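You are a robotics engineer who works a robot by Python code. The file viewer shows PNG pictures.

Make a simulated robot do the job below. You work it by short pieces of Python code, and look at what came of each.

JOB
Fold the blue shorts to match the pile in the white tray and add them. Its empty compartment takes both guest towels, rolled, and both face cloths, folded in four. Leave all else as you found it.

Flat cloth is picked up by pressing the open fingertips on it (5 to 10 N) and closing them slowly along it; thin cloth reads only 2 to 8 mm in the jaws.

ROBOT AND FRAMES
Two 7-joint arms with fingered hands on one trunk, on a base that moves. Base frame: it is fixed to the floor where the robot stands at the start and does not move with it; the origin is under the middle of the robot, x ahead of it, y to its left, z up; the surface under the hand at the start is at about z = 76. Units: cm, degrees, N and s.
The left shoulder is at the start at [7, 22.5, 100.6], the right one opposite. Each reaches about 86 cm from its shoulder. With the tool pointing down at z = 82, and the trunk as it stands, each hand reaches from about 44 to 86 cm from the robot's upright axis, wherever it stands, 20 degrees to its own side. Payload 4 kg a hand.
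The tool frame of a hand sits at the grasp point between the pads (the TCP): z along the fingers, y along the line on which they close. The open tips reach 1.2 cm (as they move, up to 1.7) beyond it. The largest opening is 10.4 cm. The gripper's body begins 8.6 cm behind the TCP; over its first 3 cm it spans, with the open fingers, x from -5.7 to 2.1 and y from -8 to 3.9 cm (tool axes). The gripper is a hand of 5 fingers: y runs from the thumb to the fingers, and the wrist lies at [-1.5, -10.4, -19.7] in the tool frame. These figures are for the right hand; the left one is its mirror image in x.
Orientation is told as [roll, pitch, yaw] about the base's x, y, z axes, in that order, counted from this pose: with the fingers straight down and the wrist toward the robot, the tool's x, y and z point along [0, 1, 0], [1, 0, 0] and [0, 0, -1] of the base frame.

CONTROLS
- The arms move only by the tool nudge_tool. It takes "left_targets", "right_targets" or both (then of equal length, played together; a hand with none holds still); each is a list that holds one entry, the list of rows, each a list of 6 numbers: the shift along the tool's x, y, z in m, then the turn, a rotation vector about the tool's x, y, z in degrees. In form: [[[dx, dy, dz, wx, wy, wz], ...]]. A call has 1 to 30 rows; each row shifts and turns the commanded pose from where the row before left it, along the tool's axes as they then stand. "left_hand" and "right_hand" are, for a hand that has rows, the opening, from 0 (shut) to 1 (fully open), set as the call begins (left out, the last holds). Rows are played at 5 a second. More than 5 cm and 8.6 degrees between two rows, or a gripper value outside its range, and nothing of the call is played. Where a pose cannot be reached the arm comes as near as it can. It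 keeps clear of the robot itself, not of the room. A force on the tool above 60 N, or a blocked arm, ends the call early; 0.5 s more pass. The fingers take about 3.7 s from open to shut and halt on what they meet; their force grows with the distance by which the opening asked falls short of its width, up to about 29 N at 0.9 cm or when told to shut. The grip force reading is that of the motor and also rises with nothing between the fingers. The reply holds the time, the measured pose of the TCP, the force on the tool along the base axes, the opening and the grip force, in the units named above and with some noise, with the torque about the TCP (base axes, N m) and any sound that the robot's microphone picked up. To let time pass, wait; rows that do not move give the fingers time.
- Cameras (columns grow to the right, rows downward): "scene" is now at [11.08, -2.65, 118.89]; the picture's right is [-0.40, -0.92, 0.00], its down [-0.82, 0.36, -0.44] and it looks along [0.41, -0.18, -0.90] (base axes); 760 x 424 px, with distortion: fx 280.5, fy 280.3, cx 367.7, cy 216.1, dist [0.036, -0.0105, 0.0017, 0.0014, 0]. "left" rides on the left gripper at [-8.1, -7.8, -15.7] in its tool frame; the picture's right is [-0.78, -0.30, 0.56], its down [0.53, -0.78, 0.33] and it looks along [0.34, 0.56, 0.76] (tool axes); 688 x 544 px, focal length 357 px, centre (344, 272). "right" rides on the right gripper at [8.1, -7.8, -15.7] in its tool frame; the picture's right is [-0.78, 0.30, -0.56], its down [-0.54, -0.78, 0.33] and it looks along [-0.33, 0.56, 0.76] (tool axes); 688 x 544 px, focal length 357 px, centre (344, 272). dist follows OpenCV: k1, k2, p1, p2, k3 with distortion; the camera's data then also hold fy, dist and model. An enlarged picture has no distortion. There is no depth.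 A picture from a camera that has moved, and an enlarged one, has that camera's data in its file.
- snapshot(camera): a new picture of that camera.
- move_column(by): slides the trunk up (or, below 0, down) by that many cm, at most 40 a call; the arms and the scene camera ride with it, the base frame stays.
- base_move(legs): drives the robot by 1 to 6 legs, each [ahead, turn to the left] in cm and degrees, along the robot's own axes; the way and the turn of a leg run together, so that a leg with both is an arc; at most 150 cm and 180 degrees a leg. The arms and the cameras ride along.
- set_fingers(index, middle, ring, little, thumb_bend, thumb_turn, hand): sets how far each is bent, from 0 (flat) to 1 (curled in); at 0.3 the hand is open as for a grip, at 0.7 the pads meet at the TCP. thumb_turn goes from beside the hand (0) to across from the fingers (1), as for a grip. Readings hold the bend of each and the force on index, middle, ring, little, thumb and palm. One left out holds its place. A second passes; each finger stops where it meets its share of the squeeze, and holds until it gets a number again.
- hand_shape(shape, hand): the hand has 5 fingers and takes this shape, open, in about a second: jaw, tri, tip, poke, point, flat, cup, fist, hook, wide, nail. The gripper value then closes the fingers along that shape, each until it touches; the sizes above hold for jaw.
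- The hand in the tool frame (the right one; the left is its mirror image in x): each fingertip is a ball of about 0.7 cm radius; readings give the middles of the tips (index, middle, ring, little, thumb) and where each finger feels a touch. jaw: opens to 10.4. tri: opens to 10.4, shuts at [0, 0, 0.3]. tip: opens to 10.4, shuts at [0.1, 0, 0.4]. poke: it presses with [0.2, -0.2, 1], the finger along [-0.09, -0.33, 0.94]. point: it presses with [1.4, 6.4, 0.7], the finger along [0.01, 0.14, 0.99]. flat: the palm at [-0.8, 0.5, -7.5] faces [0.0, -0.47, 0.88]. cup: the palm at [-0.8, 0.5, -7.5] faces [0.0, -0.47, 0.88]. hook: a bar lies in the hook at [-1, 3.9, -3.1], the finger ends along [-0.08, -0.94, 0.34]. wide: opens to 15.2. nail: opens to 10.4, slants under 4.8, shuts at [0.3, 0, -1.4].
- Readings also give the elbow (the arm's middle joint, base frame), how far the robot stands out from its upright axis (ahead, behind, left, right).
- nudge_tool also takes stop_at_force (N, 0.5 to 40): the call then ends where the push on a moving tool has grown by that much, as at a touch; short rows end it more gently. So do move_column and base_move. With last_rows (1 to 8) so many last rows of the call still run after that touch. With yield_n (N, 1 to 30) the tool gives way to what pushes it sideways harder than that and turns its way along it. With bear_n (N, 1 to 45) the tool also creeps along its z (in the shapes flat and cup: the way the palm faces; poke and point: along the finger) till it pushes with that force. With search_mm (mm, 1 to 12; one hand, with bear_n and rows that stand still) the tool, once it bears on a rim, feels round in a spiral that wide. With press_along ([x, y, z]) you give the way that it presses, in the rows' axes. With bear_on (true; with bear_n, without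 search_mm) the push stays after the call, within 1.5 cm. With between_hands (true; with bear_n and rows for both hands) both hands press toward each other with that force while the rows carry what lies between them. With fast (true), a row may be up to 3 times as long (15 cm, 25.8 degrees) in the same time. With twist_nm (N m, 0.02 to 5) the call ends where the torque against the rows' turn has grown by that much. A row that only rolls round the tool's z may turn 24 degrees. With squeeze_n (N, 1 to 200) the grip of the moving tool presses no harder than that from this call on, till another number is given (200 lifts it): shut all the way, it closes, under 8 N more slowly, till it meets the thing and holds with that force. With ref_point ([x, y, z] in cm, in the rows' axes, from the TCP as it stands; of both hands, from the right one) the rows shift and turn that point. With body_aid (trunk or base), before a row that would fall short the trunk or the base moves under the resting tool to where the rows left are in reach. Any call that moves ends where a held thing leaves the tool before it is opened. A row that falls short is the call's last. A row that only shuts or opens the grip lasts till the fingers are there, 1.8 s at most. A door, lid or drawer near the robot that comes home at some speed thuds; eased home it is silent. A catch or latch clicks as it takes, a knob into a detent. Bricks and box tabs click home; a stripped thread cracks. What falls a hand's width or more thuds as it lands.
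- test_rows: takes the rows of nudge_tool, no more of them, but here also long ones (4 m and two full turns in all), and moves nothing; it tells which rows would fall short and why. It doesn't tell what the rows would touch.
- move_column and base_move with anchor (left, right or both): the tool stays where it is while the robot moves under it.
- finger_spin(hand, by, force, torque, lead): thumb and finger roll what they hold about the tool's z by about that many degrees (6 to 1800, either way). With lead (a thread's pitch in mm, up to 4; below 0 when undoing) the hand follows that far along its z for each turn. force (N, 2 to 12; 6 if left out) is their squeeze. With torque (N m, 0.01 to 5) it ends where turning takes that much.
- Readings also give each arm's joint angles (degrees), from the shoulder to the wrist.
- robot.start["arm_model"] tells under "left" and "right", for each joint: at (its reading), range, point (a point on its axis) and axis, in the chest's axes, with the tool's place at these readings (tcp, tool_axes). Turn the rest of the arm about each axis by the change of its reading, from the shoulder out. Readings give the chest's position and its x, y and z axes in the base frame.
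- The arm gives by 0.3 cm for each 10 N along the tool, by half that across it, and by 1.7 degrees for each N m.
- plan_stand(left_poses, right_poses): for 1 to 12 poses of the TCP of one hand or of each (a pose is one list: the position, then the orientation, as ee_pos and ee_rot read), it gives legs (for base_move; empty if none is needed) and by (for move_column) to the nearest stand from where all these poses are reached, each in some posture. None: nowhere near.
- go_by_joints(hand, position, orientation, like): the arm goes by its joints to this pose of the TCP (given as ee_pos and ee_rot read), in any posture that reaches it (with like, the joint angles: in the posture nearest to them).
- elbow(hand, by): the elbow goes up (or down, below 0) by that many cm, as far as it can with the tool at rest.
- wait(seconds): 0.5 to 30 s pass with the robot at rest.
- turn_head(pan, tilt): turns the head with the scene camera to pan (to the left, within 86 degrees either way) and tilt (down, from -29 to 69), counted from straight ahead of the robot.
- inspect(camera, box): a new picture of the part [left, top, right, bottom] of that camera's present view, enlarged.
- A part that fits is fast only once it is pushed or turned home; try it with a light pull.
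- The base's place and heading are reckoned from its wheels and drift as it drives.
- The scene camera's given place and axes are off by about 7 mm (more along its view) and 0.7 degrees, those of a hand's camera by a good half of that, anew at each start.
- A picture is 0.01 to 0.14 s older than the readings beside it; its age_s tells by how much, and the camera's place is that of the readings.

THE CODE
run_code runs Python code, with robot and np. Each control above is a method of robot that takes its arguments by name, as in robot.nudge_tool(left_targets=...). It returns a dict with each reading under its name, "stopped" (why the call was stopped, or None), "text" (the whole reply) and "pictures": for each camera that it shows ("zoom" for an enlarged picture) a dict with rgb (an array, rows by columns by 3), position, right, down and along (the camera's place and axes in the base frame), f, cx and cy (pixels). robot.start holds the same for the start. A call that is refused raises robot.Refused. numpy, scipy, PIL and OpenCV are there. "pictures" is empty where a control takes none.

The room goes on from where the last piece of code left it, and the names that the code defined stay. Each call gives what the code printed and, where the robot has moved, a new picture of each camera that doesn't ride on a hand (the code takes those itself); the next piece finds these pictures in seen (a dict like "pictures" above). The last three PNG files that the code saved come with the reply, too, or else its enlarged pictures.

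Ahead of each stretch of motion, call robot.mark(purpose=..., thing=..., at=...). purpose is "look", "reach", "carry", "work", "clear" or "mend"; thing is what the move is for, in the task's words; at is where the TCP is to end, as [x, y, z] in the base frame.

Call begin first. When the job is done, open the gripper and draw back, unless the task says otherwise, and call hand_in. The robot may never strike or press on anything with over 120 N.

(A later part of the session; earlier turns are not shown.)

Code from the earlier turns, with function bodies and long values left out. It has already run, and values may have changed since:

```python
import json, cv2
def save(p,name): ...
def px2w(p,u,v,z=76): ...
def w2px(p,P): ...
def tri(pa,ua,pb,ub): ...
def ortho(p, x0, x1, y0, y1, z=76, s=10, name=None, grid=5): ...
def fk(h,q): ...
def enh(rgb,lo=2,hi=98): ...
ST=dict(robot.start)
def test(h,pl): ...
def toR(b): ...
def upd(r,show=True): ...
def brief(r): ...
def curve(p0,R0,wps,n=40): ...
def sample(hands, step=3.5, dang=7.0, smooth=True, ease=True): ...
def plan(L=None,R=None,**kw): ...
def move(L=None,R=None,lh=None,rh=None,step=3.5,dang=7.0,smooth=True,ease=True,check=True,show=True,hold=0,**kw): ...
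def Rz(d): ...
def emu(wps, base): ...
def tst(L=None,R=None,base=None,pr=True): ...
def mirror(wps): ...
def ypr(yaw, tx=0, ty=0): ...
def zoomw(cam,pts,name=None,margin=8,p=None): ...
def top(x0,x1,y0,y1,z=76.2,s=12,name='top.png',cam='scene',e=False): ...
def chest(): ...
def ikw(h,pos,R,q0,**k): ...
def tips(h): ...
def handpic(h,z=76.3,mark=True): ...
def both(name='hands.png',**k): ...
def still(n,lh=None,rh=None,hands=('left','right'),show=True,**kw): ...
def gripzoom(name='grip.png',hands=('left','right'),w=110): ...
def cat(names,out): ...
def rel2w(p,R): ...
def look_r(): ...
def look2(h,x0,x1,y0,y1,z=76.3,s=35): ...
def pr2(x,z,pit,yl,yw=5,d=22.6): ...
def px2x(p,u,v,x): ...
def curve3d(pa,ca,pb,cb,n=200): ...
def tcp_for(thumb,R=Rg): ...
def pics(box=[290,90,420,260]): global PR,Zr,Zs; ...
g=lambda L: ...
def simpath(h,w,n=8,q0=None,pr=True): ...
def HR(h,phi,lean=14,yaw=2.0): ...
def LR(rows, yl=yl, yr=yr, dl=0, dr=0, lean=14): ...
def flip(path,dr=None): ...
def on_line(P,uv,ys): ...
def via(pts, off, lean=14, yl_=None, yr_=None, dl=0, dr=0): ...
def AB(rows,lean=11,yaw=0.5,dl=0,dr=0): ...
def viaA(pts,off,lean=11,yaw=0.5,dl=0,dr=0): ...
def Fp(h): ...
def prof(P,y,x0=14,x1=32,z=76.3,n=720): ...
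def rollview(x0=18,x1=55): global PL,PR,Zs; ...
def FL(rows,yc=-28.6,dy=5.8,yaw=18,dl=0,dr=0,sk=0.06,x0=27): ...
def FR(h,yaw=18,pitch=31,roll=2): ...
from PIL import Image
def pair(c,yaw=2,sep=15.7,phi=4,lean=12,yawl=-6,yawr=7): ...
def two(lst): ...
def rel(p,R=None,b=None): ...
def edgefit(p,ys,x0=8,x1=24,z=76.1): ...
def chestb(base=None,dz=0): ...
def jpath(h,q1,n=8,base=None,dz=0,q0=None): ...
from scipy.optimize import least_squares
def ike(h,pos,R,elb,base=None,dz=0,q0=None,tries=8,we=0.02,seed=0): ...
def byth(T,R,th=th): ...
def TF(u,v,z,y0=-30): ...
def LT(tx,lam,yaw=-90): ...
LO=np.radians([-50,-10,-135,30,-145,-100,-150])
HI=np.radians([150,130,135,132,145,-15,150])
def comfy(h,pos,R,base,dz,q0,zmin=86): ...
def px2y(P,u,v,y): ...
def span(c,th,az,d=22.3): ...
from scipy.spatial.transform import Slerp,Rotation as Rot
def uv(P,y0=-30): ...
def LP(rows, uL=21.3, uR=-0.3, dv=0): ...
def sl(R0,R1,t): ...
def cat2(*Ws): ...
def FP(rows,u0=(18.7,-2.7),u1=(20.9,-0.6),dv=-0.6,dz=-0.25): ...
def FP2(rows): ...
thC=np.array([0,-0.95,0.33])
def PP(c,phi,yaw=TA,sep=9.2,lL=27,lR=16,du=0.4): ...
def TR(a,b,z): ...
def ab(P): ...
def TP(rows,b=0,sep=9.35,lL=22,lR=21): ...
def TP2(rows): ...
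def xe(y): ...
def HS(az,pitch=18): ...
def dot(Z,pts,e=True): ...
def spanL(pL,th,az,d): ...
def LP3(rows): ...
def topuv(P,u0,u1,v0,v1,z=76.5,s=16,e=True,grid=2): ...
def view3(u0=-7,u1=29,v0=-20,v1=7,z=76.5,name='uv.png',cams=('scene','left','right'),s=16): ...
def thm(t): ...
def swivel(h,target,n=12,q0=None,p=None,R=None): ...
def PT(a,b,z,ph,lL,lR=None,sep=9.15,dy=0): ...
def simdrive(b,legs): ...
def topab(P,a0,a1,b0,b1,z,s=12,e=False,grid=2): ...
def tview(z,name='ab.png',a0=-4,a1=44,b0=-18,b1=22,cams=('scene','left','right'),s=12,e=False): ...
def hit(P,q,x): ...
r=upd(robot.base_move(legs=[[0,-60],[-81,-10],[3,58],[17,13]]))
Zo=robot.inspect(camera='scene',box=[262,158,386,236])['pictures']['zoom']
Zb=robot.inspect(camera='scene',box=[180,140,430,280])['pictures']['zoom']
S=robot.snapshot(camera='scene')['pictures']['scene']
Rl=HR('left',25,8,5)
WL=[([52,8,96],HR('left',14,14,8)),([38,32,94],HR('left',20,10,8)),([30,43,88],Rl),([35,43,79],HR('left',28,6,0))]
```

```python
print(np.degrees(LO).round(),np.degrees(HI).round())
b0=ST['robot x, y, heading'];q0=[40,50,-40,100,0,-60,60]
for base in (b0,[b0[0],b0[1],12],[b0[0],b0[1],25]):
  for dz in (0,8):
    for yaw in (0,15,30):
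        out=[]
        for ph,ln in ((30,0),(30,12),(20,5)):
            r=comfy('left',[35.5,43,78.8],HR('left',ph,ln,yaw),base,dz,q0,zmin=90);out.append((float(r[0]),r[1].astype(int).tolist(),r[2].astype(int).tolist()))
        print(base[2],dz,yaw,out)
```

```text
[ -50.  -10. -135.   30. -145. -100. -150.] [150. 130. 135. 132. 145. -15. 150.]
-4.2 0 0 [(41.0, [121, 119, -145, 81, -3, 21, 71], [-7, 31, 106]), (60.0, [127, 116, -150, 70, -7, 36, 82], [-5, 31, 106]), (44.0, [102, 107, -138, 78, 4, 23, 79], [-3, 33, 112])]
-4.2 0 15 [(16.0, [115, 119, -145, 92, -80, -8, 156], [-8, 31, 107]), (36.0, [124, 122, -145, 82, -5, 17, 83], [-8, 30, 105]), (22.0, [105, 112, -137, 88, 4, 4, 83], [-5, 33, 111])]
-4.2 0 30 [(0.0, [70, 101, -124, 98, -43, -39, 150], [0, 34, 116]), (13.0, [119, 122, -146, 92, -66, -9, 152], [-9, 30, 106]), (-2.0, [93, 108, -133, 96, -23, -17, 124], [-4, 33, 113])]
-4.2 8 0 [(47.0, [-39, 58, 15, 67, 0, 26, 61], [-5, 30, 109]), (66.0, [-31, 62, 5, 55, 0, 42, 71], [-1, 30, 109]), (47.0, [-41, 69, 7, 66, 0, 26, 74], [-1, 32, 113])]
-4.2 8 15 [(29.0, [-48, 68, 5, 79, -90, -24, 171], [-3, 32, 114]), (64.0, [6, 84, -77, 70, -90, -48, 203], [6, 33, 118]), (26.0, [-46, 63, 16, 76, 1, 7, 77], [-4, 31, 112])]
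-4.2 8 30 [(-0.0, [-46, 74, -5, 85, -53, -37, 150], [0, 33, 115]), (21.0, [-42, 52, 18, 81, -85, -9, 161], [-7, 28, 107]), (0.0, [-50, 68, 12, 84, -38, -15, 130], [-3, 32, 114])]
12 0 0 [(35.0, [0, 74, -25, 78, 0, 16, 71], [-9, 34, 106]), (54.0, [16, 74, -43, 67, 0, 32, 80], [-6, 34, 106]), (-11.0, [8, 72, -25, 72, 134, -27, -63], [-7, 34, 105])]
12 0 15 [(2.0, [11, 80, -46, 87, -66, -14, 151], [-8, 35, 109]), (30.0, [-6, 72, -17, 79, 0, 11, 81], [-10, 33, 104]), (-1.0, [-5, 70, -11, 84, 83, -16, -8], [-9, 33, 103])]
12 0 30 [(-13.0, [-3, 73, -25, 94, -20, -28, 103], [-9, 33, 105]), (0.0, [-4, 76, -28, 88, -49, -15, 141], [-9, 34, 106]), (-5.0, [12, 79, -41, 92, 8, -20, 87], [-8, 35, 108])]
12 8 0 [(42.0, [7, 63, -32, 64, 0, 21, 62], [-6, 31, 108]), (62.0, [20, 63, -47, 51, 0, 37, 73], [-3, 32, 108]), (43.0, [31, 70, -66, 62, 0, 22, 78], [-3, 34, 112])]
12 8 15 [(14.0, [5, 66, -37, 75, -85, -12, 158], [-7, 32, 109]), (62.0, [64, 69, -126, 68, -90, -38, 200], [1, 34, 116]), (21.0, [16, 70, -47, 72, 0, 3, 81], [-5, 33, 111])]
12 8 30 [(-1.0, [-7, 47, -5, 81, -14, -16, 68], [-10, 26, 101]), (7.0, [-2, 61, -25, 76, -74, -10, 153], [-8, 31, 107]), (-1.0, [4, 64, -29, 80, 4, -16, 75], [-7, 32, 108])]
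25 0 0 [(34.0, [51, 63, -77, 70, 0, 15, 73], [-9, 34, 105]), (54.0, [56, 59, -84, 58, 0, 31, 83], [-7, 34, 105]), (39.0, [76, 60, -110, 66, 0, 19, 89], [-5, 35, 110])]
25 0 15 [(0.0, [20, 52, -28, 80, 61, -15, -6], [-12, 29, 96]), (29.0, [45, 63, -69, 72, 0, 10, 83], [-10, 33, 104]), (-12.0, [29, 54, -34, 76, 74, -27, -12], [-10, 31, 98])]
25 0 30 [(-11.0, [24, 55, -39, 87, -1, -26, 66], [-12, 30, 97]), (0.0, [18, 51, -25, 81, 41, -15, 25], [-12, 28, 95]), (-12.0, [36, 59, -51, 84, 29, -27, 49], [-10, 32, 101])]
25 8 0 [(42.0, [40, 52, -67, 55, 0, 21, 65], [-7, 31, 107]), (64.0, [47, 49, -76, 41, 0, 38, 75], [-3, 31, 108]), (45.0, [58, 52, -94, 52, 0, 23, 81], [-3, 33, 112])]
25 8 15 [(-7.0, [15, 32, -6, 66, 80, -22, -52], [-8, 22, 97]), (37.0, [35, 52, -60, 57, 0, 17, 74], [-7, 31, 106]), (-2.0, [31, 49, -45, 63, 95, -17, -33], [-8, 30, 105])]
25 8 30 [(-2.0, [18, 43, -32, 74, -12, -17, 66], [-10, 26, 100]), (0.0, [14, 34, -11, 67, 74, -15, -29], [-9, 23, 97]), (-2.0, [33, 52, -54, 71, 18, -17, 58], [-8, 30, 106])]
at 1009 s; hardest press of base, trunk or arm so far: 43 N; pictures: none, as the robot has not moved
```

```python
q0=[20,60,-30,100,10,-50,70]
for dz in (0,-5):
    for yaw in (15,25,35,45):
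        for ph,ln in ((25,-10),(25,0),(15,-10),(15,0),(5,0)):
            r=comfy('left',[35.5,43,78.8],HR('left',ph,ln,yaw),b0,dz,q0,zmin=92)
            if r[0]<3: print(dz,yaw,ph,ln,r[0],r[1].astype(int).tolist(),r[2].astype(int).tolist())
```

```text
0 15 25 -10 0.0 [37, 101, -95, 97, -50, -34, 150] [2, 34, 118]
0 15 15 -10 -6.0 [26, 102, -80, 96, -33, -21, 135] [3, 33, 120]
0 15 5 0 0.0 [88, 104, -121, 88, 87, -15, 7] [-2, 34, 114]
0 25 25 -10 -7.0 [9, 100, -70, 101, -31, -43, 143] [5, 33, 119]
0 25 25 0 0.0 [71, 103, -121, 96, -47, -28, 150] [-1, 34, 116]
0 25 15 -10 -15.0 [18, 102, -71, 100, -13, -30, 124] [4, 33, 120]
0 25 15 0 -4.0 [33, 102, -86, 95, -33, -19, 146] [2, 34, 120]
0 25 5 0 0.0 [65, 102, -105, 92, 48, -15, 59] [0, 34, 117]
0 35 25 -10 -17.0 [7, 98, -64, 103, -16, -51, 133] [5, 34, 118]
0 35 25 0 0.0 [20, 100, -79, 100, -30, -42, 150] [4, 34, 119]
0 35 15 -10 -25.0 [13, 100, -64, 102, 1, -40, 117] [5, 33, 119]
0 35 15 0 -13.0 [21, 102, -75, 99, -13, -28, 135] [4, 33, 120]
0 35 5 0 -4.0 [17, 102, -66, 95, 22, -19, 103] [4, 33, 121]
0 45 25 -10 -20.0 [-15, 98, -40, 104, -3, -59, 130] [7, 33, 118]
0 45 25 0 -7.0 [9, 99, -66, 103, -14, -50, 143] [5, 34, 118]
0 45 15 -10 -30.0 [10, 98, -57, 102, 12, -49, 113] [6, 34, 118]
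0 45 15 0 -21.0 [15, 101, -67, 101, 1, -38, 129] [5, 33, 120]
0 45 5 0 -15.0 [15, 101, -62, 97, 27, -30, 106] [5, 33, 120]
-5 15 25 -10 0.0 [26, 108, -83, 102, -47, -32, 150] [1, 33, 118]
-5 15 15 -10 -1.0 [43, 108, -88, 101, -11, -16, 109] [-1, 33, 116]
-5 15 5 0 0.0 [58, 107, -93, 92, 95, -15, 5] [-2, 33, 114]
-5 25 25 -10 -14.0 [23, 107, -77, 106, -26, -39, 136] [2, 33, 118]
-5 25 25 0 0.0 [47, 108, -97, 102, -42, -26, 150] [-1, 33, 116]
-5 25 15 -10 -13.0 [28, 108, -75, 105, -2, -28, 111] [2, 33, 118]
-5 25 15 0 0.0 [36, 109, -84, 100, -17, -15, 130] [0, 33, 117]
-5 25 5 0 0.0 [42, 107, -81, 96, 58, -15, 53] [0, 33, 116]
-5 35 25 -10 -22.0 [18, 105, -70, 109, -10, -48, 128] [3, 33, 117]
-5 35 25 0 -5.0 [25, 107, -80, 106, -24, -38, 145] [2, 33, 117]
-5 35 15 -10 -23.0 [21, 107, -67, 107, 9, -38, 110] [3, 33, 118]
-5 35 15 0 -11.0 [32, 108, -79, 104, 0, -26, 120] [1, 33, 118]
-5 35 5 0 -4.0 [19, 109, -64, 99, 35, -19, 92] [3, 33, 119]
-5 45 25 -10 -22.0 [15, 103, -63, 110, 2, -58, 123] [4, 33, 116]
-5 45 25 0 -13.0 [20, 105, -72, 109, -9, -48, 137] [3, 33, 117]
-5 45 15 -10 -25.0 [18, 104, -61, 107, 18, -49, 108] [4, 33, 117]
-5 45 15 0 -22.0 [24, 107, -71, 106, 10, -37, 120] [2, 33, 118]
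-5 45 5 0 -15.0 [20, 108, -63, 101, 37, -30, 97] [3, 33, 118]
at 1009 s; hardest press of base, trunk or arm so far: 43 N; pictures: none, as the robot has not moved
```

```python
def posture(h,pos,R,base,dz,q0,xmin=-3,zmin=92):
    c,C=chestb(base,dz);pc=C.T@(np.array(pos,float)-c);Rc=C.T@toR(R);hi=HI.copy();hi[1]=np.radians(78);hi[5]=np.radians(-22)
    def f(q):
        p_,R_,P,A=fk(h,q);e=C@P[3]+c
        return np.r_[p_-pc,20*Rot.from_matrix(Rc@R_.T).as_rotvec(),3*np.maximum(LO-q,0),3*np.maximum(q-hi,0),0.05*max(zmin-e[2],0),0.05*max(xmin-e[0],0),0.01*(q-np.radians(q0))]
    s=least_squares(f,np.radians(q0),max_nfev=60)
    v=np.degrees(max(np.max(LO-s.x),np.max(s.x-hi)))+10*np.linalg.norm(s.fun[:6])
    return round(float(v),0),np.degrees(s.x).round(0).astype(int).tolist(),(C@fk(h,s.x)[2][3]+c).round(0).astype(int).tolist()
q0=[30,55,-45,95,20,-50,70]
for hd in (5,14,24):
  for dz in (0,8):
    for yaw,ph,ln in ((20,20,-10),(30,20,-10),(30,20,0),(30,10,-5),(40,20,-5)):
        print(hd,dz,yaw,ph,ln,posture('left',[35.5,43,78.8],HR('left',ph,ln,yaw),[b0[0],b0[1],hd],dz,q0))
Zf=robot.inspect(camera='scene',box=[0,270,200,424])['pictures']['zoom'];save(Zf,'z.png')
for q in [(57,345),(30,300),(20,405)]: print([px2w(S,*q,z).round(0).tolist() for z in (85,95,105)])
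```

```text
5 0 20 20 -10 (13.0, [47, 91, -89, 97, -13, -28, 107], [-3, 35, 114])
5 0 30 20 -10 (18.0, [-53, 92, 11, 100, -5, -39, 107], [-1, 35, 115])
5 0 30 20 0 (14.0, [48, 91, -89, 96, -12, -27, 117], [-3, 35, 114])
5 0 30 10 -5 (12.0, [100, 89, -135, 95, 24, -30, 81], [-2, 35, 114])
5 0 40 20 -5 (22.0, [-57, 96, 14, 101, 0, -44, 115], [0, 35, 116])
5 8 20 20 -10 (-2.0, [-5, 76, -34, 85, -23, -25, 104], [-3, 34, 114])
5 8 30 20 -10 (-3.0, [3, 75, -43, 88, -13, -37, 102], [-2, 34, 114])
5 8 30 20 0 (-2.0, [-5, 76, -34, 85, -22, -24, 115], [-3, 34, 114])
5 8 30 10 -5 (-0.0, [11, 78, -48, 85, 13, -28, 83], [-1, 34, 115])
5 8 40 20 -5 (-4.0, [4, 74, -43, 89, -9, -42, 105], [-2, 33, 113])
14 0 20 20 -10 (-2.0, [90, 76, -130, 93, -9, -28, 105], [-3, 35, 114])
14 0 30 20 -10 (-3.0, [74, 75, -111, 95, 2, -40, 97], [-3, 35, 112])
14 0 30 20 0 (-2.0, [92, 76, -133, 93, -8, -28, 117], [-3, 35, 114])
14 0 30 10 -5 (-2.0, [76, 76, -107, 91, 29, -33, 74], [-3, 35, 112])
14 0 40 20 -5 (-3.0, [66, 75, -100, 96, 6, -46, 99], [-3, 35, 111])
14 8 20 20 -10 (-4.0, [44, 70, -85, 82, -19, -26, 104], [-3, 34, 114])
14 8 30 20 -10 (-11.0, [37, 67, -74, 84, -9, -37, 96], [-3, 33, 112])
14 8 30 20 0 (-3.0, [45, 70, -86, 81, -18, -25, 116], [-3, 34, 114])
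14 8 30 10 -5 (-9.0, [36, 67, -66, 80, 20, -31, 69], [-3, 34, 112])
14 8 40 20 -5 (-12.0, [33, 66, -68, 84, -5, -42, 98], [-3, 33, 111])
24 0 20 20 -10 (-4.0, [90, 59, -131, 87, -5, -28, 106], [-3, 35, 114])
24 0 30 20 -10 (-16.0, [83, 59, -119, 89, 6, -39, 97], [-3, 35, 112])
24 0 30 20 0 (-3.0, [91, 59, -132, 86, -4, -27, 117], [-3, 35, 114])
24 0 30 10 -5 (-10.0, [83, 59, -115, 84, 33, -32, 73], [-3, 35, 112])
24 0 40 20 -5 (-20.0, [79, 58, -113, 89, 9, -45, 100], [-3, 35, 111])
24 8 20 20 -10 (-3.0, [64, 56, -106, 75, -15, -25, 105], [-3, 34, 114])
24 8 30 20 -10 (-14.0, [58, 54, -96, 77, -5, -36, 96], [-3, 33, 112])
24 8 30 20 0 (-2.0, [65, 56, -107, 74, -14, -24, 116], [-3, 34, 114])
24 8 30 10 -5 (-8.0, [57, 54, -89, 73, 24, -30, 67], [-3, 33, 112])
24 8 40 20 -5 (-19.0, [55, 53, -91, 77, -1, -41, 98], [-3, 33, 111])
[[-19.0, 40.0, 85.0], [-14.0, 29.0, 95.0], [-9.0, 19.0, 105.0]]
[[-21.0, 56.0, 85.0], [-16.0, 42.0, 95.0], [-11.0, 28.0, 105.0]]
[[-24.0, 32.0, 85.0], [-18.0, 23.0, 95.0], [-13.0, 14.0, 105.0]]
at 1009 s; hardest press of base, trunk or arm so far: 43 N; pictures: z.png
```

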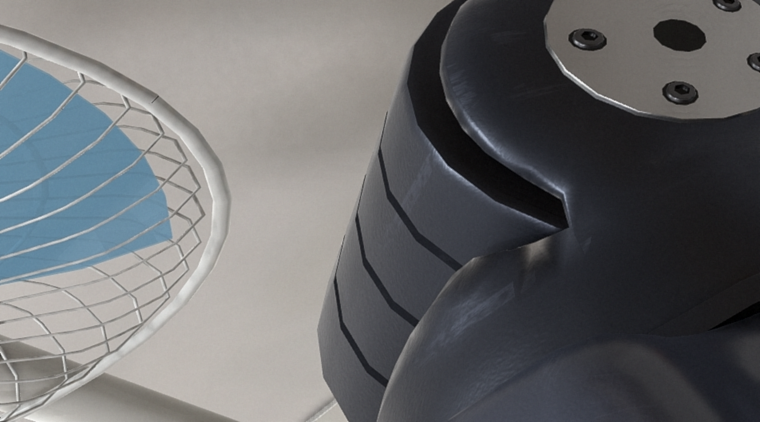

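```python
q0=[15,65,-45,85,0,-40,90]
for hd in (b0[2],8):
  for dz in (10,14,18):
    for yaw,ph,ln in ((25,20,-10),(30,25,-10),(30,20,-5),(30,10,-5),(40,20,-5),(40,25,0)):
        print(hd,dz,yaw,ph,ln,posture('left',[35.5,43,78.8],HR('left',ph,ln,yaw),[b0[0],b0[1],hd],dz,q0,xmin=-2))
```

```text
-4.2 10 25 20 -10 (0.0, [-36, 78, -15, 86, -31, -33, 125], [2, 33, 118])
-4.2 10 30 25 -10 (0.0, [-27, 78, -27, 86, -32, -43, 131], [3, 33, 118])
-4.2 10 30 20 -5 (0.0, [-37, 78, -14, 85, -30, -32, 130], [2, 33, 118])
-4.2 10 30 10 -5 (9.0, [76, 87, -135, 84, -17, -26, 135], [8, 33, 123])
-4.2 10 40 20 -5 (0.0, [-28, 78, -22, 88, -17, -42, 124], [3, 33, 118])
-4.2 10 40 25 0 (0.0, [-28, 78, -26, 86, -31, -43, 141], [3, 33, 118])
-4.2 14 25 20 -10 (-2.0, [-10, 76, -46, 78, -38, -34, 136], [5, 32, 120])
-4.2 14 30 25 -10 (-4.0, [-9, 74, -47, 78, -37, -43, 136], [5, 32, 119])
-4.2 14 30 20 -5 (-2.0, [-12, 76, -44, 78, -37, -33, 140], [4, 32, 120])
-4.2 14 30 10 -5 (0.0, [-11, 78, -40, 77, -14, -23, 118], [5, 33, 121])
-4.2 14 40 20 -5 (-3.0, [-9, 75, -44, 80, -22, -41, 130], [5, 32, 119])
-4.2 14 40 25 0 (-5.0, [-12, 73, -44, 78, -36, -42, 145], [4, 32, 118])
-4.2 18 25 20 -10 (-8.0, [-10, 67, -42, 69, -45, -30, 135], [4, 31, 119])
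-4.2 18 30 25 -10 (-12.0, [-7, 66, -46, 69, -43, -40, 138], [4, 30, 118])
-4.2 18 30 20 -5 (-7.0, [-12, 66, -37, 68, -44, -29, 138], [3, 30, 119])
-4.2 18 30 10 -5 (-0.0, [6, 73, -60, 69, -24, -22, 130], [7, 32, 122])
-4.2 18 40 20 -5 (-12.0, [-9, 66, -39, 71, -28, -37, 128], [4, 30, 118])
-4.2 18 40 25 0 (-4.0, [-9, 65, -42, 69, -43, -38, 146], [4, 30, 118])
8 10 25 20 -10 (-6.0, [17, 72, -58, 82, -20, -31, 105], [-2, 33, 114])
8 10 30 25 -10 (-8.0, [15, 70, -57, 83, -26, -39, 112], [-2, 33, 113])
8 10 30 20 -5 (-6.0, [18, 72, -59, 82, -19, -30, 110], [-2, 33, 114])
8 10 30 10 -5 (-6.0, [18, 71, -52, 80, 14, -28, 76], [-2, 33, 114])
8 10 40 20 -5 (-10.0, [14, 68, -50, 84, -10, -41, 102], [-2, 33, 112])
8 10 40 25 0 (-8.0, [16, 70, -58, 83, -24, -39, 122], [-2, 33, 113])
8 14 25 20 -10 (-5.0, [11, 64, -49, 74, -26, -27, 104], [-2, 32, 114])
8 14 30 25 -10 (-13.0, [10, 62, -50, 75, -33, -35, 112], [-2, 31, 113])
8 14 30 20 -5 (-5.0, [11, 64, -50, 74, -25, -27, 109], [-2, 32, 114])
8 14 30 10 -5 (-2.0, [18, 66, -53, 73, 8, -24, 79], [-1, 32, 115])
8 14 40 20 -5 (-15.0, [9, 61, -43, 76, -16, -37, 100], [-2, 31, 112])
8 14 40 25 0 (-13.0, [10, 63, -50, 75, -31, -35, 122], [-2, 31, 113])
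8 18 25 20 -10 (0.0, [8, 56, -41, 65, -35, -22, 104], [-2, 29, 114])
8 18 30 25 -10 (-8.0, [8, 54, -43, 65, -42, -30, 115], [-2, 28, 113])
8 18 30 20 -5 (0.0, [9, 56, -43, 65, -33, -22, 110], [-2, 29, 114])
8 18 30 10 -5 (0.0, [6, 52, -26, 64, 13, -22, 51], [-2, 28, 112])
8 18 40 20 -5 (-10.0, [7, 52, -37, 67, -23, -32, 99], [-2, 28, 112])
8 18 40 25 0 (-7.0, [6, 53, -40, 65, -41, -29, 122], [-2, 28, 113])
at 1009 s; hardest press of base, trunk or arm so far: 43 N; pictures: none, as the robot has not moved
```

```python
upd(robot.move_column(by=16),False)
upd(robot.hand_shape(shape='jaw',hand='left'))
Rl=HR('left',23,-10,31)
WL=[([57,6,104],HR('left',14,4,16)),([46,26,96],HR('left',19,-7,27)),([33,37.5,87],Rl)]
q=simpath('left',WL+[([31.5,39,80],Rl),([36,42,79],Rl)]);tst(L=WL)
```

```text
t 1012.2 stopped: None base [-6.47, -21.04, -4.2] chest z 131.24
  L [60.4, -13.07, 111.01] [-15.8, -11.6, 8.0] F [-2.5, -0.7, 5.1] open 9.7 grip 0.0 [0.0, 0.0, 0.1, 0.0, 0.0, 0.1]
  R [63.24, -29.78, 110.97] [27.0, -8.5, 7.7] F [0.0, -0.9, 0.7] open 2.18 grip 0.0 [0.1, 0.0, 0.0, 0.0, 0.1, 0.0]
  > hardest press of base, trunk or arm so far: 43 N
  > stops so far: 2
[ 37.3  51.3 -40.4 107.6  19.8 -72.6  63. ] 0.0 elbow [ 18.7  24.5 115. ]
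[  7.5  78.4 -37.2 111.4   4.2 -60.6  90.5] 0.0 elbow [  7.5  32.5 123.7]
[-14.4  87.7 -48.5 102.2 -24.6 -56.5 133.9] 0.0 elbow [  5.6  33.5 128.2]
[-13.7  75.8 -49.3  88.2 -33.8 -51.9 136.2] 0.03 elbow [  3.9  32.3 121.6]
[ -6.1  70.7 -47.9  76.4 -33.5 -41.8 131.6] 0.01 elbow [  4.9  31.3 118.9]
every row is in reach
at 1013 s; hardest press of base, trunk or arm so far: 43 N; pictures: scene
```

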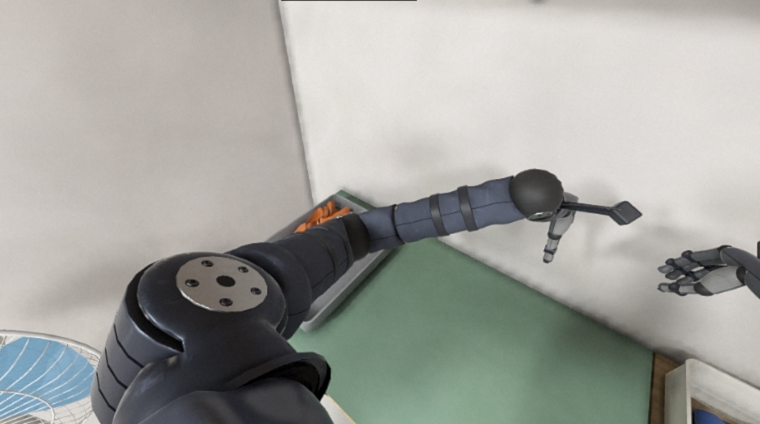

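```python
WL=[([57,4,100],HR('left',14,4,16)),([47,22,90],HR('left',19,-7,28)),([36,33,86.5],Rl),([30.8,38,83.3],Rl)]
q=simpath('left',WL)
move(L=WL,lh=0.33,step=4.0)
print(ST['left_joint angles'],ST['left_elbow']);print(tips('left').round(1))
PL=robot.snapshot(camera='left')['pictures']['left'];Image.fromarray(dot(PL,[[34.2,44.4,78.5]],False)).save('l.png')
ZL=robot.inspect(camera='left',box=[230,220,500,434])['pictures']['zoom'];Image.fromarray(enh(ZL['rgb'])).save('z2.png')
```

```text
[ 35.   47.8 -43.4 105.1  14.  -70.3  66.1] 0.0 elbow [ 18.8  23.1 113.1]
[ 10.4  64.8 -41.5 105.2  -4.7 -64.6  89. ] 0.0 elbow [  8.9  29.6 116.5]
[-11.7  80.3 -43.  104.4 -20.5 -60.  120.4] 0.0 elbow [  5.   32.9 124.2]
[-19.   82.1 -46.4  96.8 -30.6 -56.  136.6] 0.02 elbow [  4.3  33.2 125.1]
t 1016.7 stopped: None base [-6.47, -21.04, -4.2] chest z 131.26
  L [30.77, 38.05, 83.34] [10.1, -23.2, 30.9] F [0.8, 0.0, 2.4] open 3.32 grip 0.0 [0.1, 0.1, 0.1, 0.0, 0.0, 0.0]
  R [63.23, -29.75, 110.98] [27.0, -8.5, 7.8] F [0.2, -1.3, 0.5] open 2.18 grip 0.1 [0.0, 0.0, 0.0, 0.1, 0.0, 0.1]
  > left joints allow a turn about the tool's z of: [70.0, -290.0]
  > hardest press of base, trunk or arm so far: 43 N
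  > stops so far: 2
[-22.0, 81.7, -43.1, 96.8, -31.1, -55.9, 136.2] [4.1, 33.2, 125.1]
[[33.1 38.8 83.9]
 [32.2 40.3 84.2]
 [31.2 41.5 84.8]
 [30.1 42.4 86.3]
 [28.9 36.9 82.1]]
at 1017 s; hardest press of base, trunk or arm so far: 43 N; pictures: scene, l.png, z2.png
```

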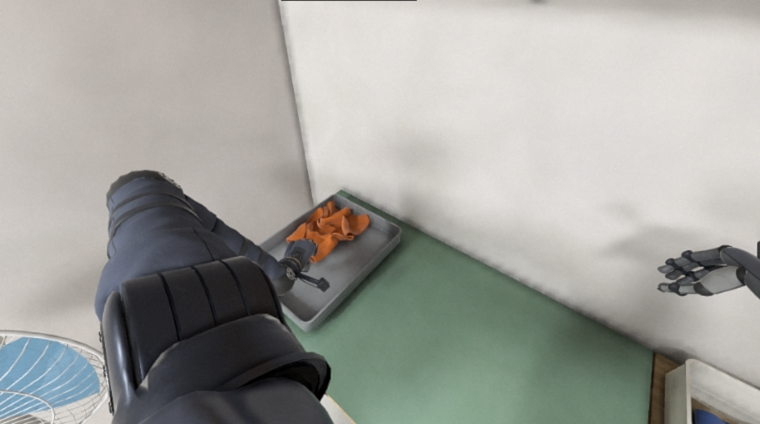

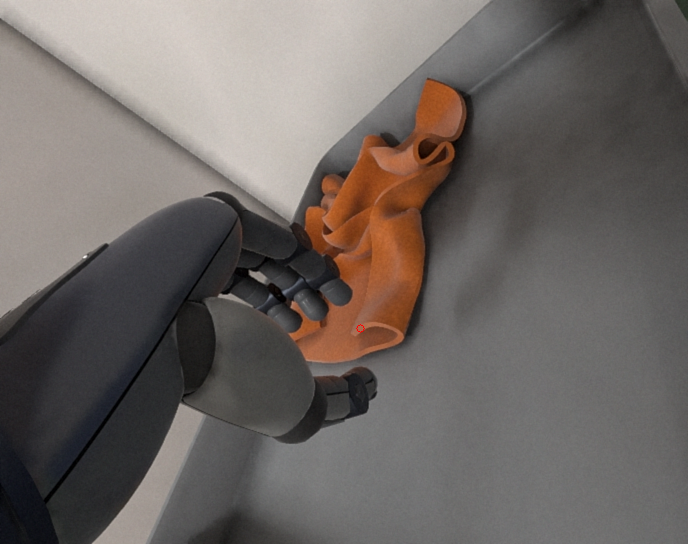

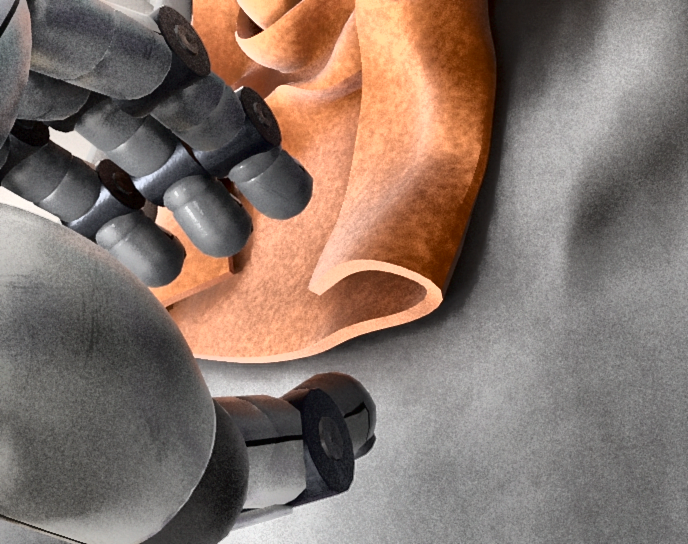

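```python
print(ZL['position'],w2px(ZL,tips('left')[0]),w2px(ZL,tips('left')[1]),w2px(ZL,tips('left')[4]))
for n,a,b in [('C2',(445,600),(312,290)),('C1',(375,498),(232,275))]:
    r=tri(Zo,np.array(a)/1.8,ZL,b);print(n,r[0].round(1),r[1].round(2))
print('lower hem',[px2w(ZL,*q,76.7).round(1)[:2].tolist() for q in [(200,355),(260,359),(320,348),(350,333),(390,322),(425,312),(440,296)]])
print('lower hem scene',[px2w(Zo,*(np.array(q)/1.8),76.7).round(1)[:2].tolist() for q in [(300,560),(360,612),(420,643),(505,688)]])
for z in (77.3,78,78.7,79.4):
    print(z,'corner',px2w(ZL,314,288,z).round(1)[:2],'arch',px2w(ZL,335,271,z).round(1)[:2],px2w(ZL,365,264,z).round(1)[:2],px2w(ZL,410,273,z).round(1)[:2],'long hem',px2w(ZL,335,235,z).round(1)[:2],px2w(ZL,355,160,z).round(1)[:2])
Zs=robot.inspect(camera='scene',box=[275,195,385,275])['pictures']['zoom'];Image.fromarray(enh(Zs['rgb'])).save('z.png')
PR=robot.snapshot(camera='right')['pictures']['right'];save(PR,'r.png')
```

```text
[25.44 22.34 93.18] [292.9462561  196.49858773] [235.63162539 231.69597707] [344.56237733 412.84210827]
C2 [33.  42.6 80.2] 0.43
C1 [34.5 49.1 79.3] 0.68
lower hem [[32.3, 53.9], [32.2, 49.6], [32.6, 46.3], [33.1, 45.0], [33.5, 43.3], [33.8, 41.9], [34.3, 41.5]]
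lower hem scene [[32.7, 51.2], [32.7, 47.7], [33.3, 45.1], [34.1, 41.5]]
77.3 corner [34.5 46.9] arch [35.1 46.1] [35.2 44.6] [34.8 42.3] long hem [36.5 46.8] [39.6 47.3]
78 corner [34.1 45.9] arch [34.6 45.1] [34.8 43.7] [34.3 41.5] long hem [36.  45.8] [39.  46.2]
78.7 corner [33.7 44.8] arch [34.2 44. ] [34.4 42.7] [33.9 40.6] long hem [35.5 44.7] [38.3 45.1]
79.4 corner [33.3 43.7] arch [33.8 43. ] [33.9 41.7] [33.5 39.7] long hem [35.  43.6] [37.7 44. ]
at 1017 s; hardest press of base, trunk or arm so far: 43 N; pictures: z.png, r.png
```

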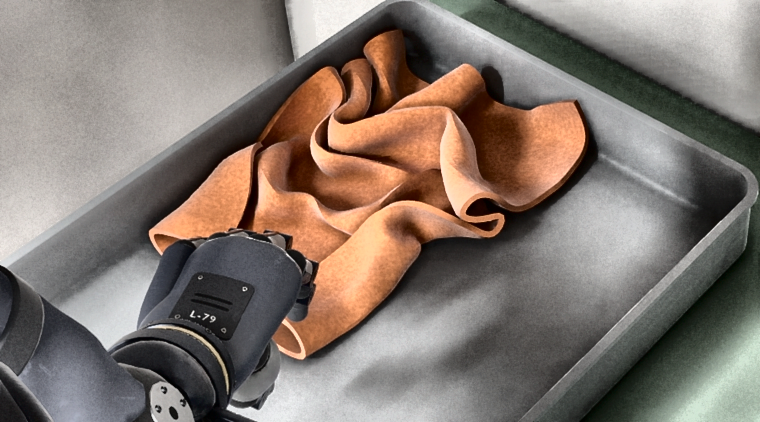

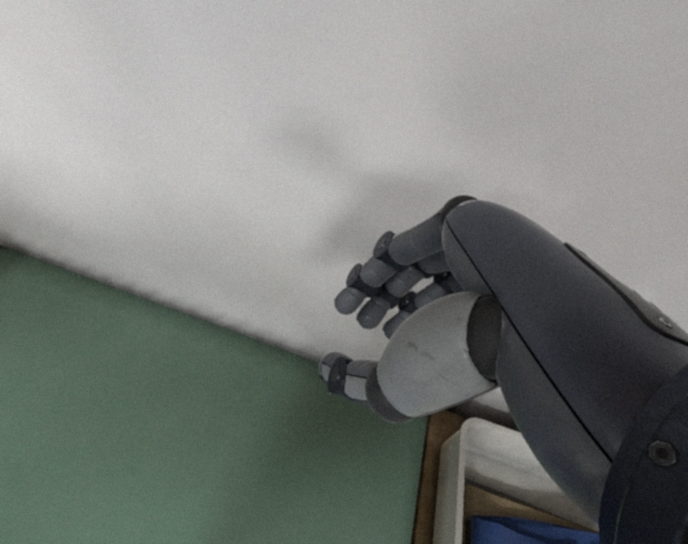

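```python
Rl=HR('left',32,-6,29)
def thv(o): return np.array([0,-0.8-5.2*o,0.33])
WL=[byth([30.6,41,79.6],Rl,thv(.45)),byth([31.9,42.7,78.0],Rl,thv(.45)),byth([35.8,43.4,77.75],Rl,thv(.45)),byth([36.0,43.5,78.2],Rl,thC)]
simpath('left',WL)
for p,R in WL: print(p.round(1),'wrist',(p+R@[1.5,-10.4,-19.7]).round(1),'cam',(p+R@[-8.1,-7.8,-15.7]).round(1),'idx',(p+R@[-0.6,3.1,0.4]).round(1))
tst(L=WL)
```

```text
[-20.2  73.5 -42.3  80.  -51.9 -50.9 152.1] 0.0 elbow [  2.6  32.1 120.7]
[-15.8  69.3 -42.3  71.9 -56.2 -45.5 153.9] 0.01 elbow [  2.7  31.2 118.4]
[ -8.3  65.6 -41.9  65.6 -57.3 -39.1 150.8] 0.01 elbow [  4.1  30.2 116.4]
[-10.5  65.5 -42.2  67.1 -57.6 -41.6 151.5] 0.0 elbow [  3.5  30.2 116.3]
[32.8 42.2 81.5] wrist [16.2 32.3 92.8] cam [24.9 26.7 89.9] idx [35.6 43.1 82.8]
[34.1 43.9 79.9] wrist [17.5 34.  91.2] cam [26.2 28.4 88.3] idx [36.9 44.8 81.2]
[38.  44.6 79.7] wrist [21.4 34.7 90.9] cam [30.1 29.1 88.1] idx [40.8 45.5 80.9]
[36.6 43.8 79. ] wrist [20.  33.9 90.2] cam [28.6 28.3 87.4] idx [39.4 44.7 80.2]
every row is in reach
at 1017 s; hardest press of base, trunk or arm so far: 43 N; pictures: scene
```

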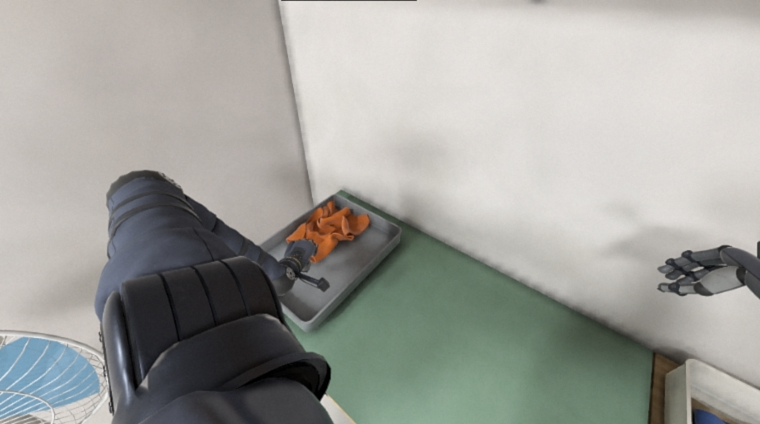

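```python
ZL0=ZL
move(L=WL[:2],lh=0.45,step=1.6)
print(ST['left_joint angles']);print(tips('left').round(1))
ZL=robot.inspect(camera='left',box=[270,280,470,438])['pictures']['zoom'];Image.fromarray(dot(ZL,[tips('left')[4]])).save('z2.png')
PL=robot.snapshot(camera='left')['pictures']['left'];save(PL,'l.png');print(ZL['position'])
```

```text
t 1018.2 stopped: None base [-6.47, -21.04, -4.2] chest z 131.19
  L [34.14, 43.89, 79.93] [5.8, -32.0, 29.0] F [-0.2, -0.3, 2.6] open 4.45 grip 0.0 [0.1, 0.1, 0.0, 0.1, 0.0, 0.1]
  R [63.25, -29.75, 110.98] [27.0, -8.5, 7.8] F [0.1, -1.6, 0.4] open 2.18 grip 0.1 [0.0, 0.0, 0.0, 0.0, 0.1, 0.0]
  > left joints allow a turn about the tool's z of: [50.0, -270.0]
  > hardest press of base, trunk or arm so far: 43 N
  > stops so far: 2
[-14.1, 70.0, -45.1, 71.9, -55.7, -46.1, 155.0]
[[36.9 44.8 81.1]
 [36.  46.3 81.3]
 [34.9 47.6 81.8]
 [33.8 48.4 83. ]
 [31.9 42.7 78. ]]
[26.23 28.45 88.36]
at 1018 s; hardest press of base, trunk or arm so far: 43 N; pictures: scene, z2.png, l.png
```

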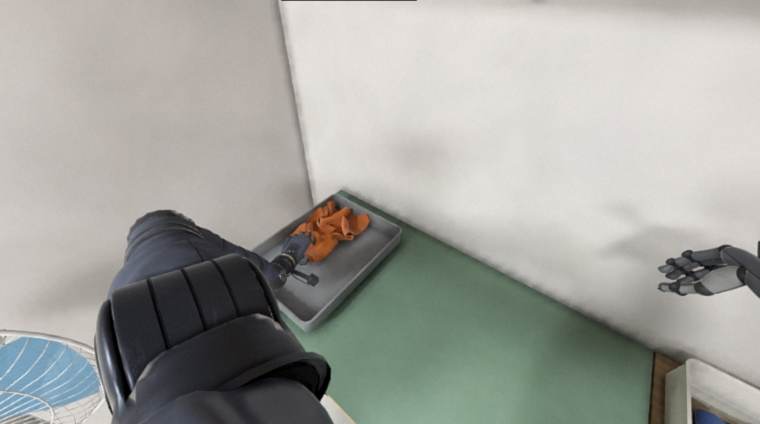

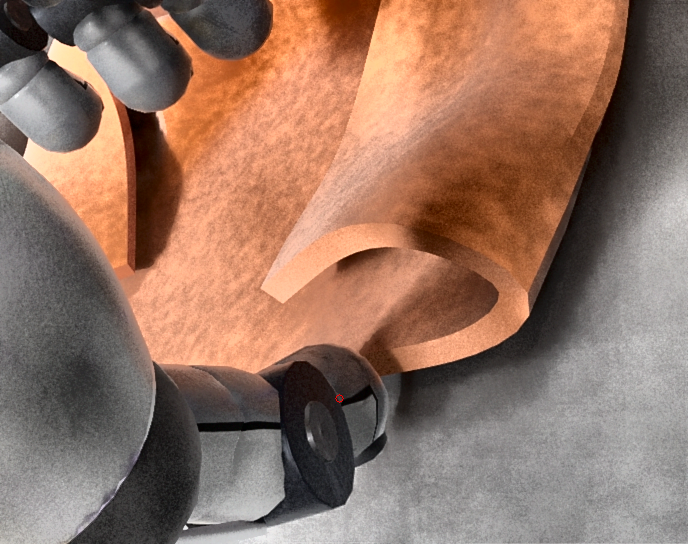

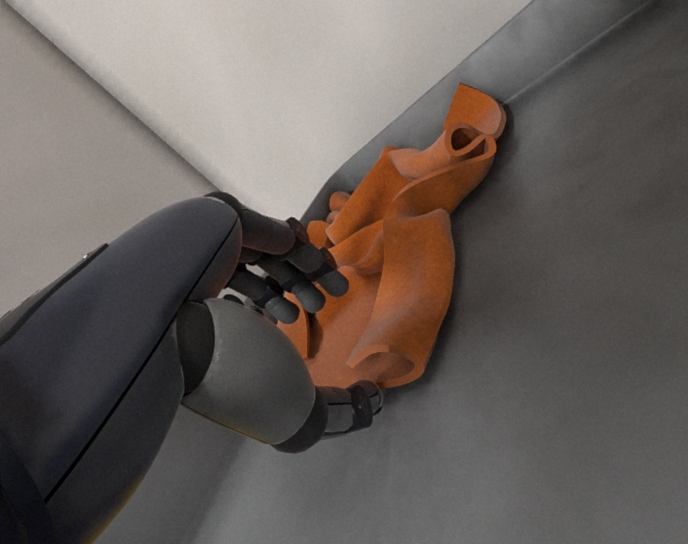

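```python
for n,a,b in [('corner top',(308,288),(261,288)),('corner bottom',(320,295),(282,303)),('fold tip',(442,298),(529,316)),('C1',(232,275),(134,270))]:
    r=tri(ZL0,a,ZL,b);print(n,r[0].round(1),r[1].round(2))
c0=[(320,295),(335,281),(352,273),(375,270),(400,275),(420,285),(427,293),(418,303),(390,313),(360,323),(335,335)]
c1=[(282,303),(315,272),(345,256),(385,247),(430,252),(470,268),(498,292),(485,318),(450,338),(400,347),(370,345)]
print(curve3d(ZL,c1,ZL0,c0).round(1))
```

```text
corner top [34.6 47.5 77.2] 0.01
corner bottom [34.5 47.2 76.8] 0.02
fold tip [34.1 41.1 76.8] 0.21
C1 [35.7 53.8 76.7] 0.04
[[34.6 47.5 76.6  0. ]
 [29.9 36.  83.6  0. ]
 [34.7 44.5 77.7  0. ]
 [30.3 35.6 83.3  0. ]
 [34.3 42.  78.1  0. ]
 [31.7 37.3 81.1  0. ]
 [33.7 40.6 77.9  0.1]
 [35.3 44.1 74.9  0.1]
 [40.5 55.2 66.2  0. ]
 [34.3 45.1 75.5  0. ]
 [33.4 43.8 77.1  0. ]]
at 1018 s; hardest press of base, trunk or arm so far: 43 N; pictures: none, as the robot has not moved
```

```python
move(L=[byth([33.2,42.6,77.8],Rl,thv(.45)),byth([35.6,43.6,77.7],Rl,thv(.45))],step=0.8)
print(tips('left').round(1))
ZL=robot.inspect(camera='left',box=[270,280,470,438])['pictures']['zoom'];Image.fromarray(dot(ZL,[tips('left')[4]])).save('z2.png')
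```

```text
t 1019.7 stopped: None base [-6.47, -21.04, -4.2] chest z 131.19
  L [37.79, 44.77, 79.63] [6.0, -32.0, 29.0] F [1.0, -0.3, 3.3] open 4.46 grip 0.0 [0.0, 0.0, 0.1, 0.0, 0.0, 0.0]
  R [63.24, -29.76, 110.98] [27.0, -8.5, 7.8] F [0.1, -1.6, 0.4] open 2.18 grip 0.0 [0.1, 0.0, 0.1, 0.0, 0.0, 0.0]
  > left joints allow a turn about the tool's z of: [40.0, -240.0]
  > hardest press of base, trunk or arm so far: 43 N
  > stops so far: 2
[[40.5 45.7 80.8]
 [39.7 47.2 81. ]
 [38.6 48.4 81.5]
 [37.5 49.3 82.8]
 [35.6 43.6 77.6]]
at 1020 s; hardest press of base, trunk or arm so far: 43 N; pictures: scene, z2.png
```

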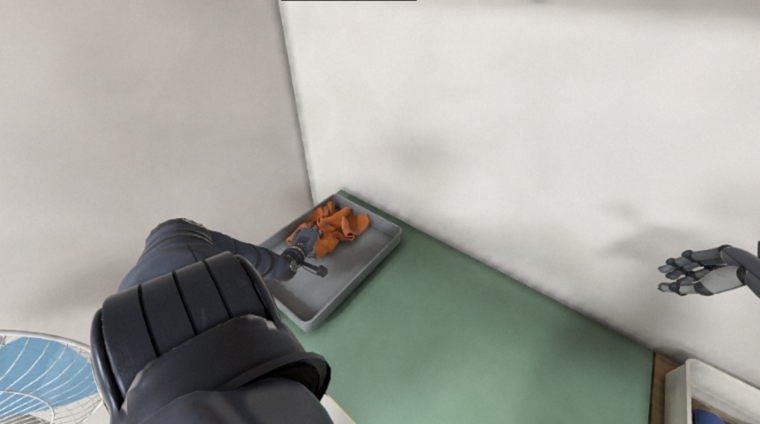

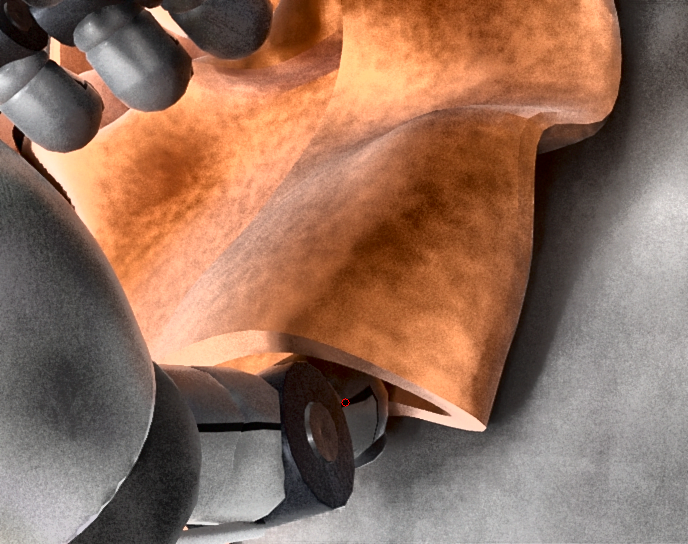

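```python
for z in (76.7,77.3,78): print(z,'fold tip',px2w(ZL,487,428,z).round(1),'lower hem',px2w(ZL,392,412,z).round(1),'side',px2w(ZL,520,300,z).round(1))
for z in (78.5,79.2): print(z,'flap hem',[px2w(ZL,*q,z).round(1)[:2].tolist() for q in [(165,355),(260,340),(330,352),(400,378)]])
Zs=robot.inspect(camera='scene',box=[275,215,345,275])['pictures']['zoom'];Image.fromarray(enh(Zs['rgb'])).save('z.png')
Z2=robot.inspect(camera='left',box=[325,360,425,439])['pictures']['zoom'];Image.fromarray(enh(Z2['rgb'])).save('z2.png')
print(ZL['position'],ST['left_finger forces'],ST.get('left_touch'))
```

```text
76.7 fold tip [35.8 41.7 76.7] lower hem [36.  43.7 76.7] side [37.8 41.9 76.7]
77.3 fold tip [35.5 41.  77.3] lower hem [35.6 42.9 77.3] side [37.4 41.2 77.3]
78 fold tip [35.1 40.3 78. ] lower hem [35.3 42.  78. ] side [36.9 40.5 78. ]
78.5 flap hem [[35.8, 47.4], [36.1, 44.9], [35.8, 43.1], [35.5, 41.5]]
79.2 flap hem [[35.4, 46.1], [35.6, 43.8], [35.4, 42.1], [35.0, 40.6]]
[29.89 29.29 88.04] [0.0, 0.0, 0.1, 0.0, 0.0, 0.0] [[-1.3, 2.32, 0.55], None, None, None, None]
at 1020 s; hardest press of base, trunk or arm so far: 43 N; pictures: z.png, z2.png
```

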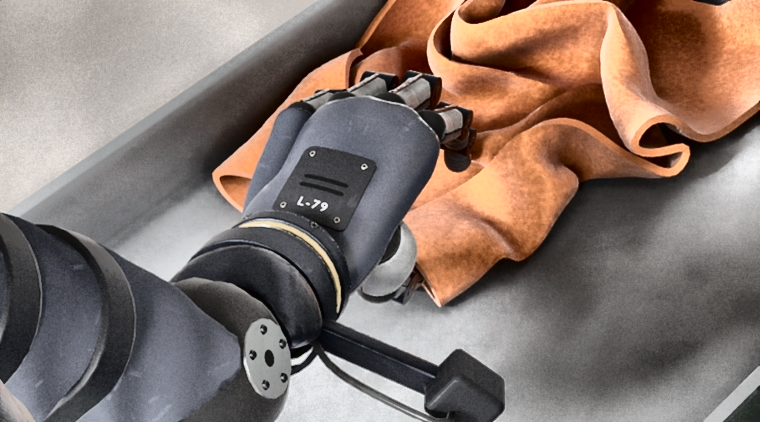

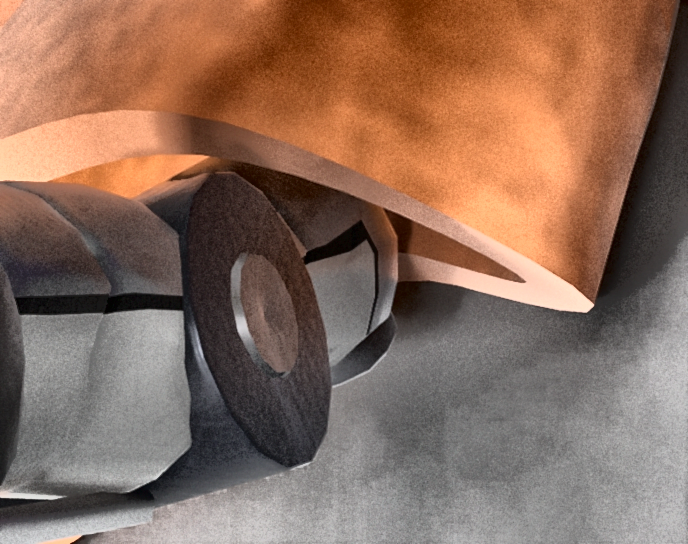

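```python
move(L=[byth([36.2,44.0,78.1],Rl,thv(.2))],lh=0.2,step=0.3,ease=False,hold=1)
print(tips('left').round(1),ST.get('left_touch'))
ZL=robot.inspect(camera='left',box=[270,260,470,418])['pictures']['zoom'];Image.fromarray(dot(ZL,[tips('left')[4]])).save('z2.png')
Zs=robot.inspect(camera='scene',box=[275,215,345,275])['pictures']['zoom'];Image.fromarray(enh(Zs['rgb'])).save('z.png')
```

```text
t 1020.8 stopped: None base [-6.47, -21.04, -4.2] chest z 131.19
  L [37.44, 44.61, 79.33] [5.9, -32.0, 29.0] F [0.9, 0.5, 3.8] open 2.11 grip 0.0 [0.0, 0.0, 0.0, 0.1, 0.0, 0.0]
  R [63.24, -29.76, 110.98] [27.0, -8.5, 7.8] F [0.1, -1.6, 0.4] open 2.18 grip 0.0 [0.0, 0.0, 0.0, 0.1, 0.0, 0.0]
  > left joints allow a turn about the tool's z of: [40.0, -250.0]
  > hardest press of base, trunk or arm so far: 43 N
  > stops so far: 2
[[38.9 44.9 79.7]
 [38.2 46.4 80. ]
 [37.1 47.7 80.5]
 [36.1 48.5 81.7]
 [36.4 44.1 78.3]] [[-1.3, 2.32, 0.55], None, None, None, None]
at 1021 s; hardest press of base, trunk or arm so far: 43 N; pictures: scene, z2.png, z.png
```

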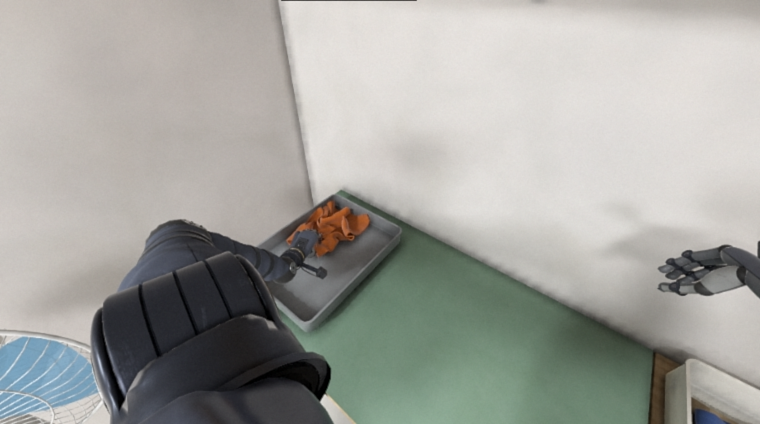

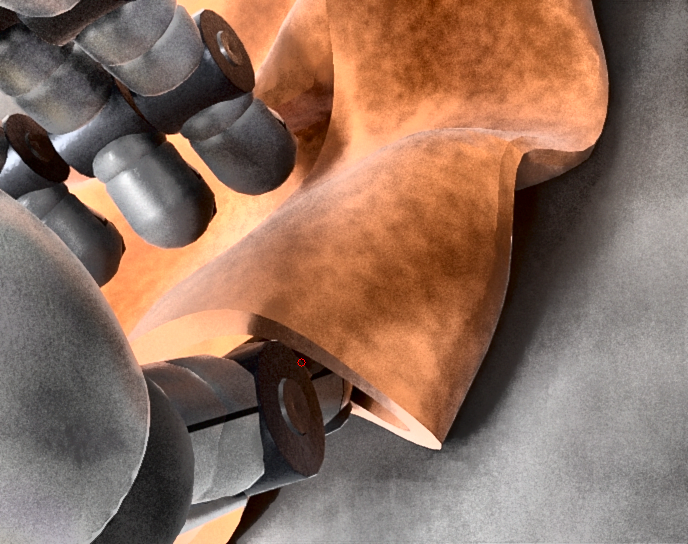

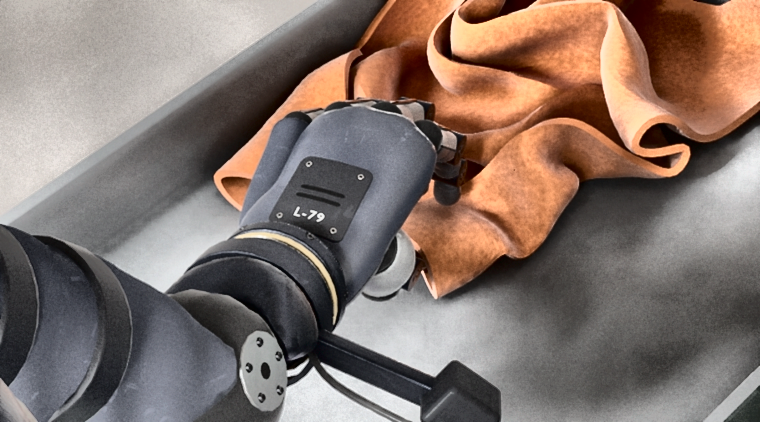

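```python
move(L=[byth([36.7,44.5,78.5],Rl,thC)],lh=0.0,step=0.15,ease=False,hold=4,squeeze_n=14)
print(tips('left').round(1))
ZL=robot.inspect(camera='left',box=[270,260,470,418])['pictures']['zoom'];Image.fromarray(dot(ZL,[])).save('z2.png')
```

```text
t 1022.6 stopped: None base [-6.47, -21.04, -4.2] chest z 131.19
  L [37.23, 44.78, 79.3] [6.3, -31.9, 29.1] F [2.1, 0.1, 4.6] open 0.0 grip 13.9 [0.1, 0.1, 0.0, 0.1, 0.0, 0.1]
  R [63.24, -29.77, 110.98] [27.0, -8.5, 7.8] F [0.0, -1.6, 0.4] open 2.18 grip 0.0 [0.0, 0.0, 0.0, 0.0, 0.1, 0.0]
  > left joints allow a turn about the tool's z of: [40.0, -240.0]
  > hardest press of base, trunk or arm so far: 43 N
  > stops so far: 2
[[38.3 44.6 79.1]
 [37.  46.  79.1]
 [35.8 47.1 79.4]
 [34.5 48.  80.8]
 [36.8 44.6 78.4]]
at 1023 s; hardest press of base, trunk or arm so far: 43 N; pictures: scene, z2.png
```

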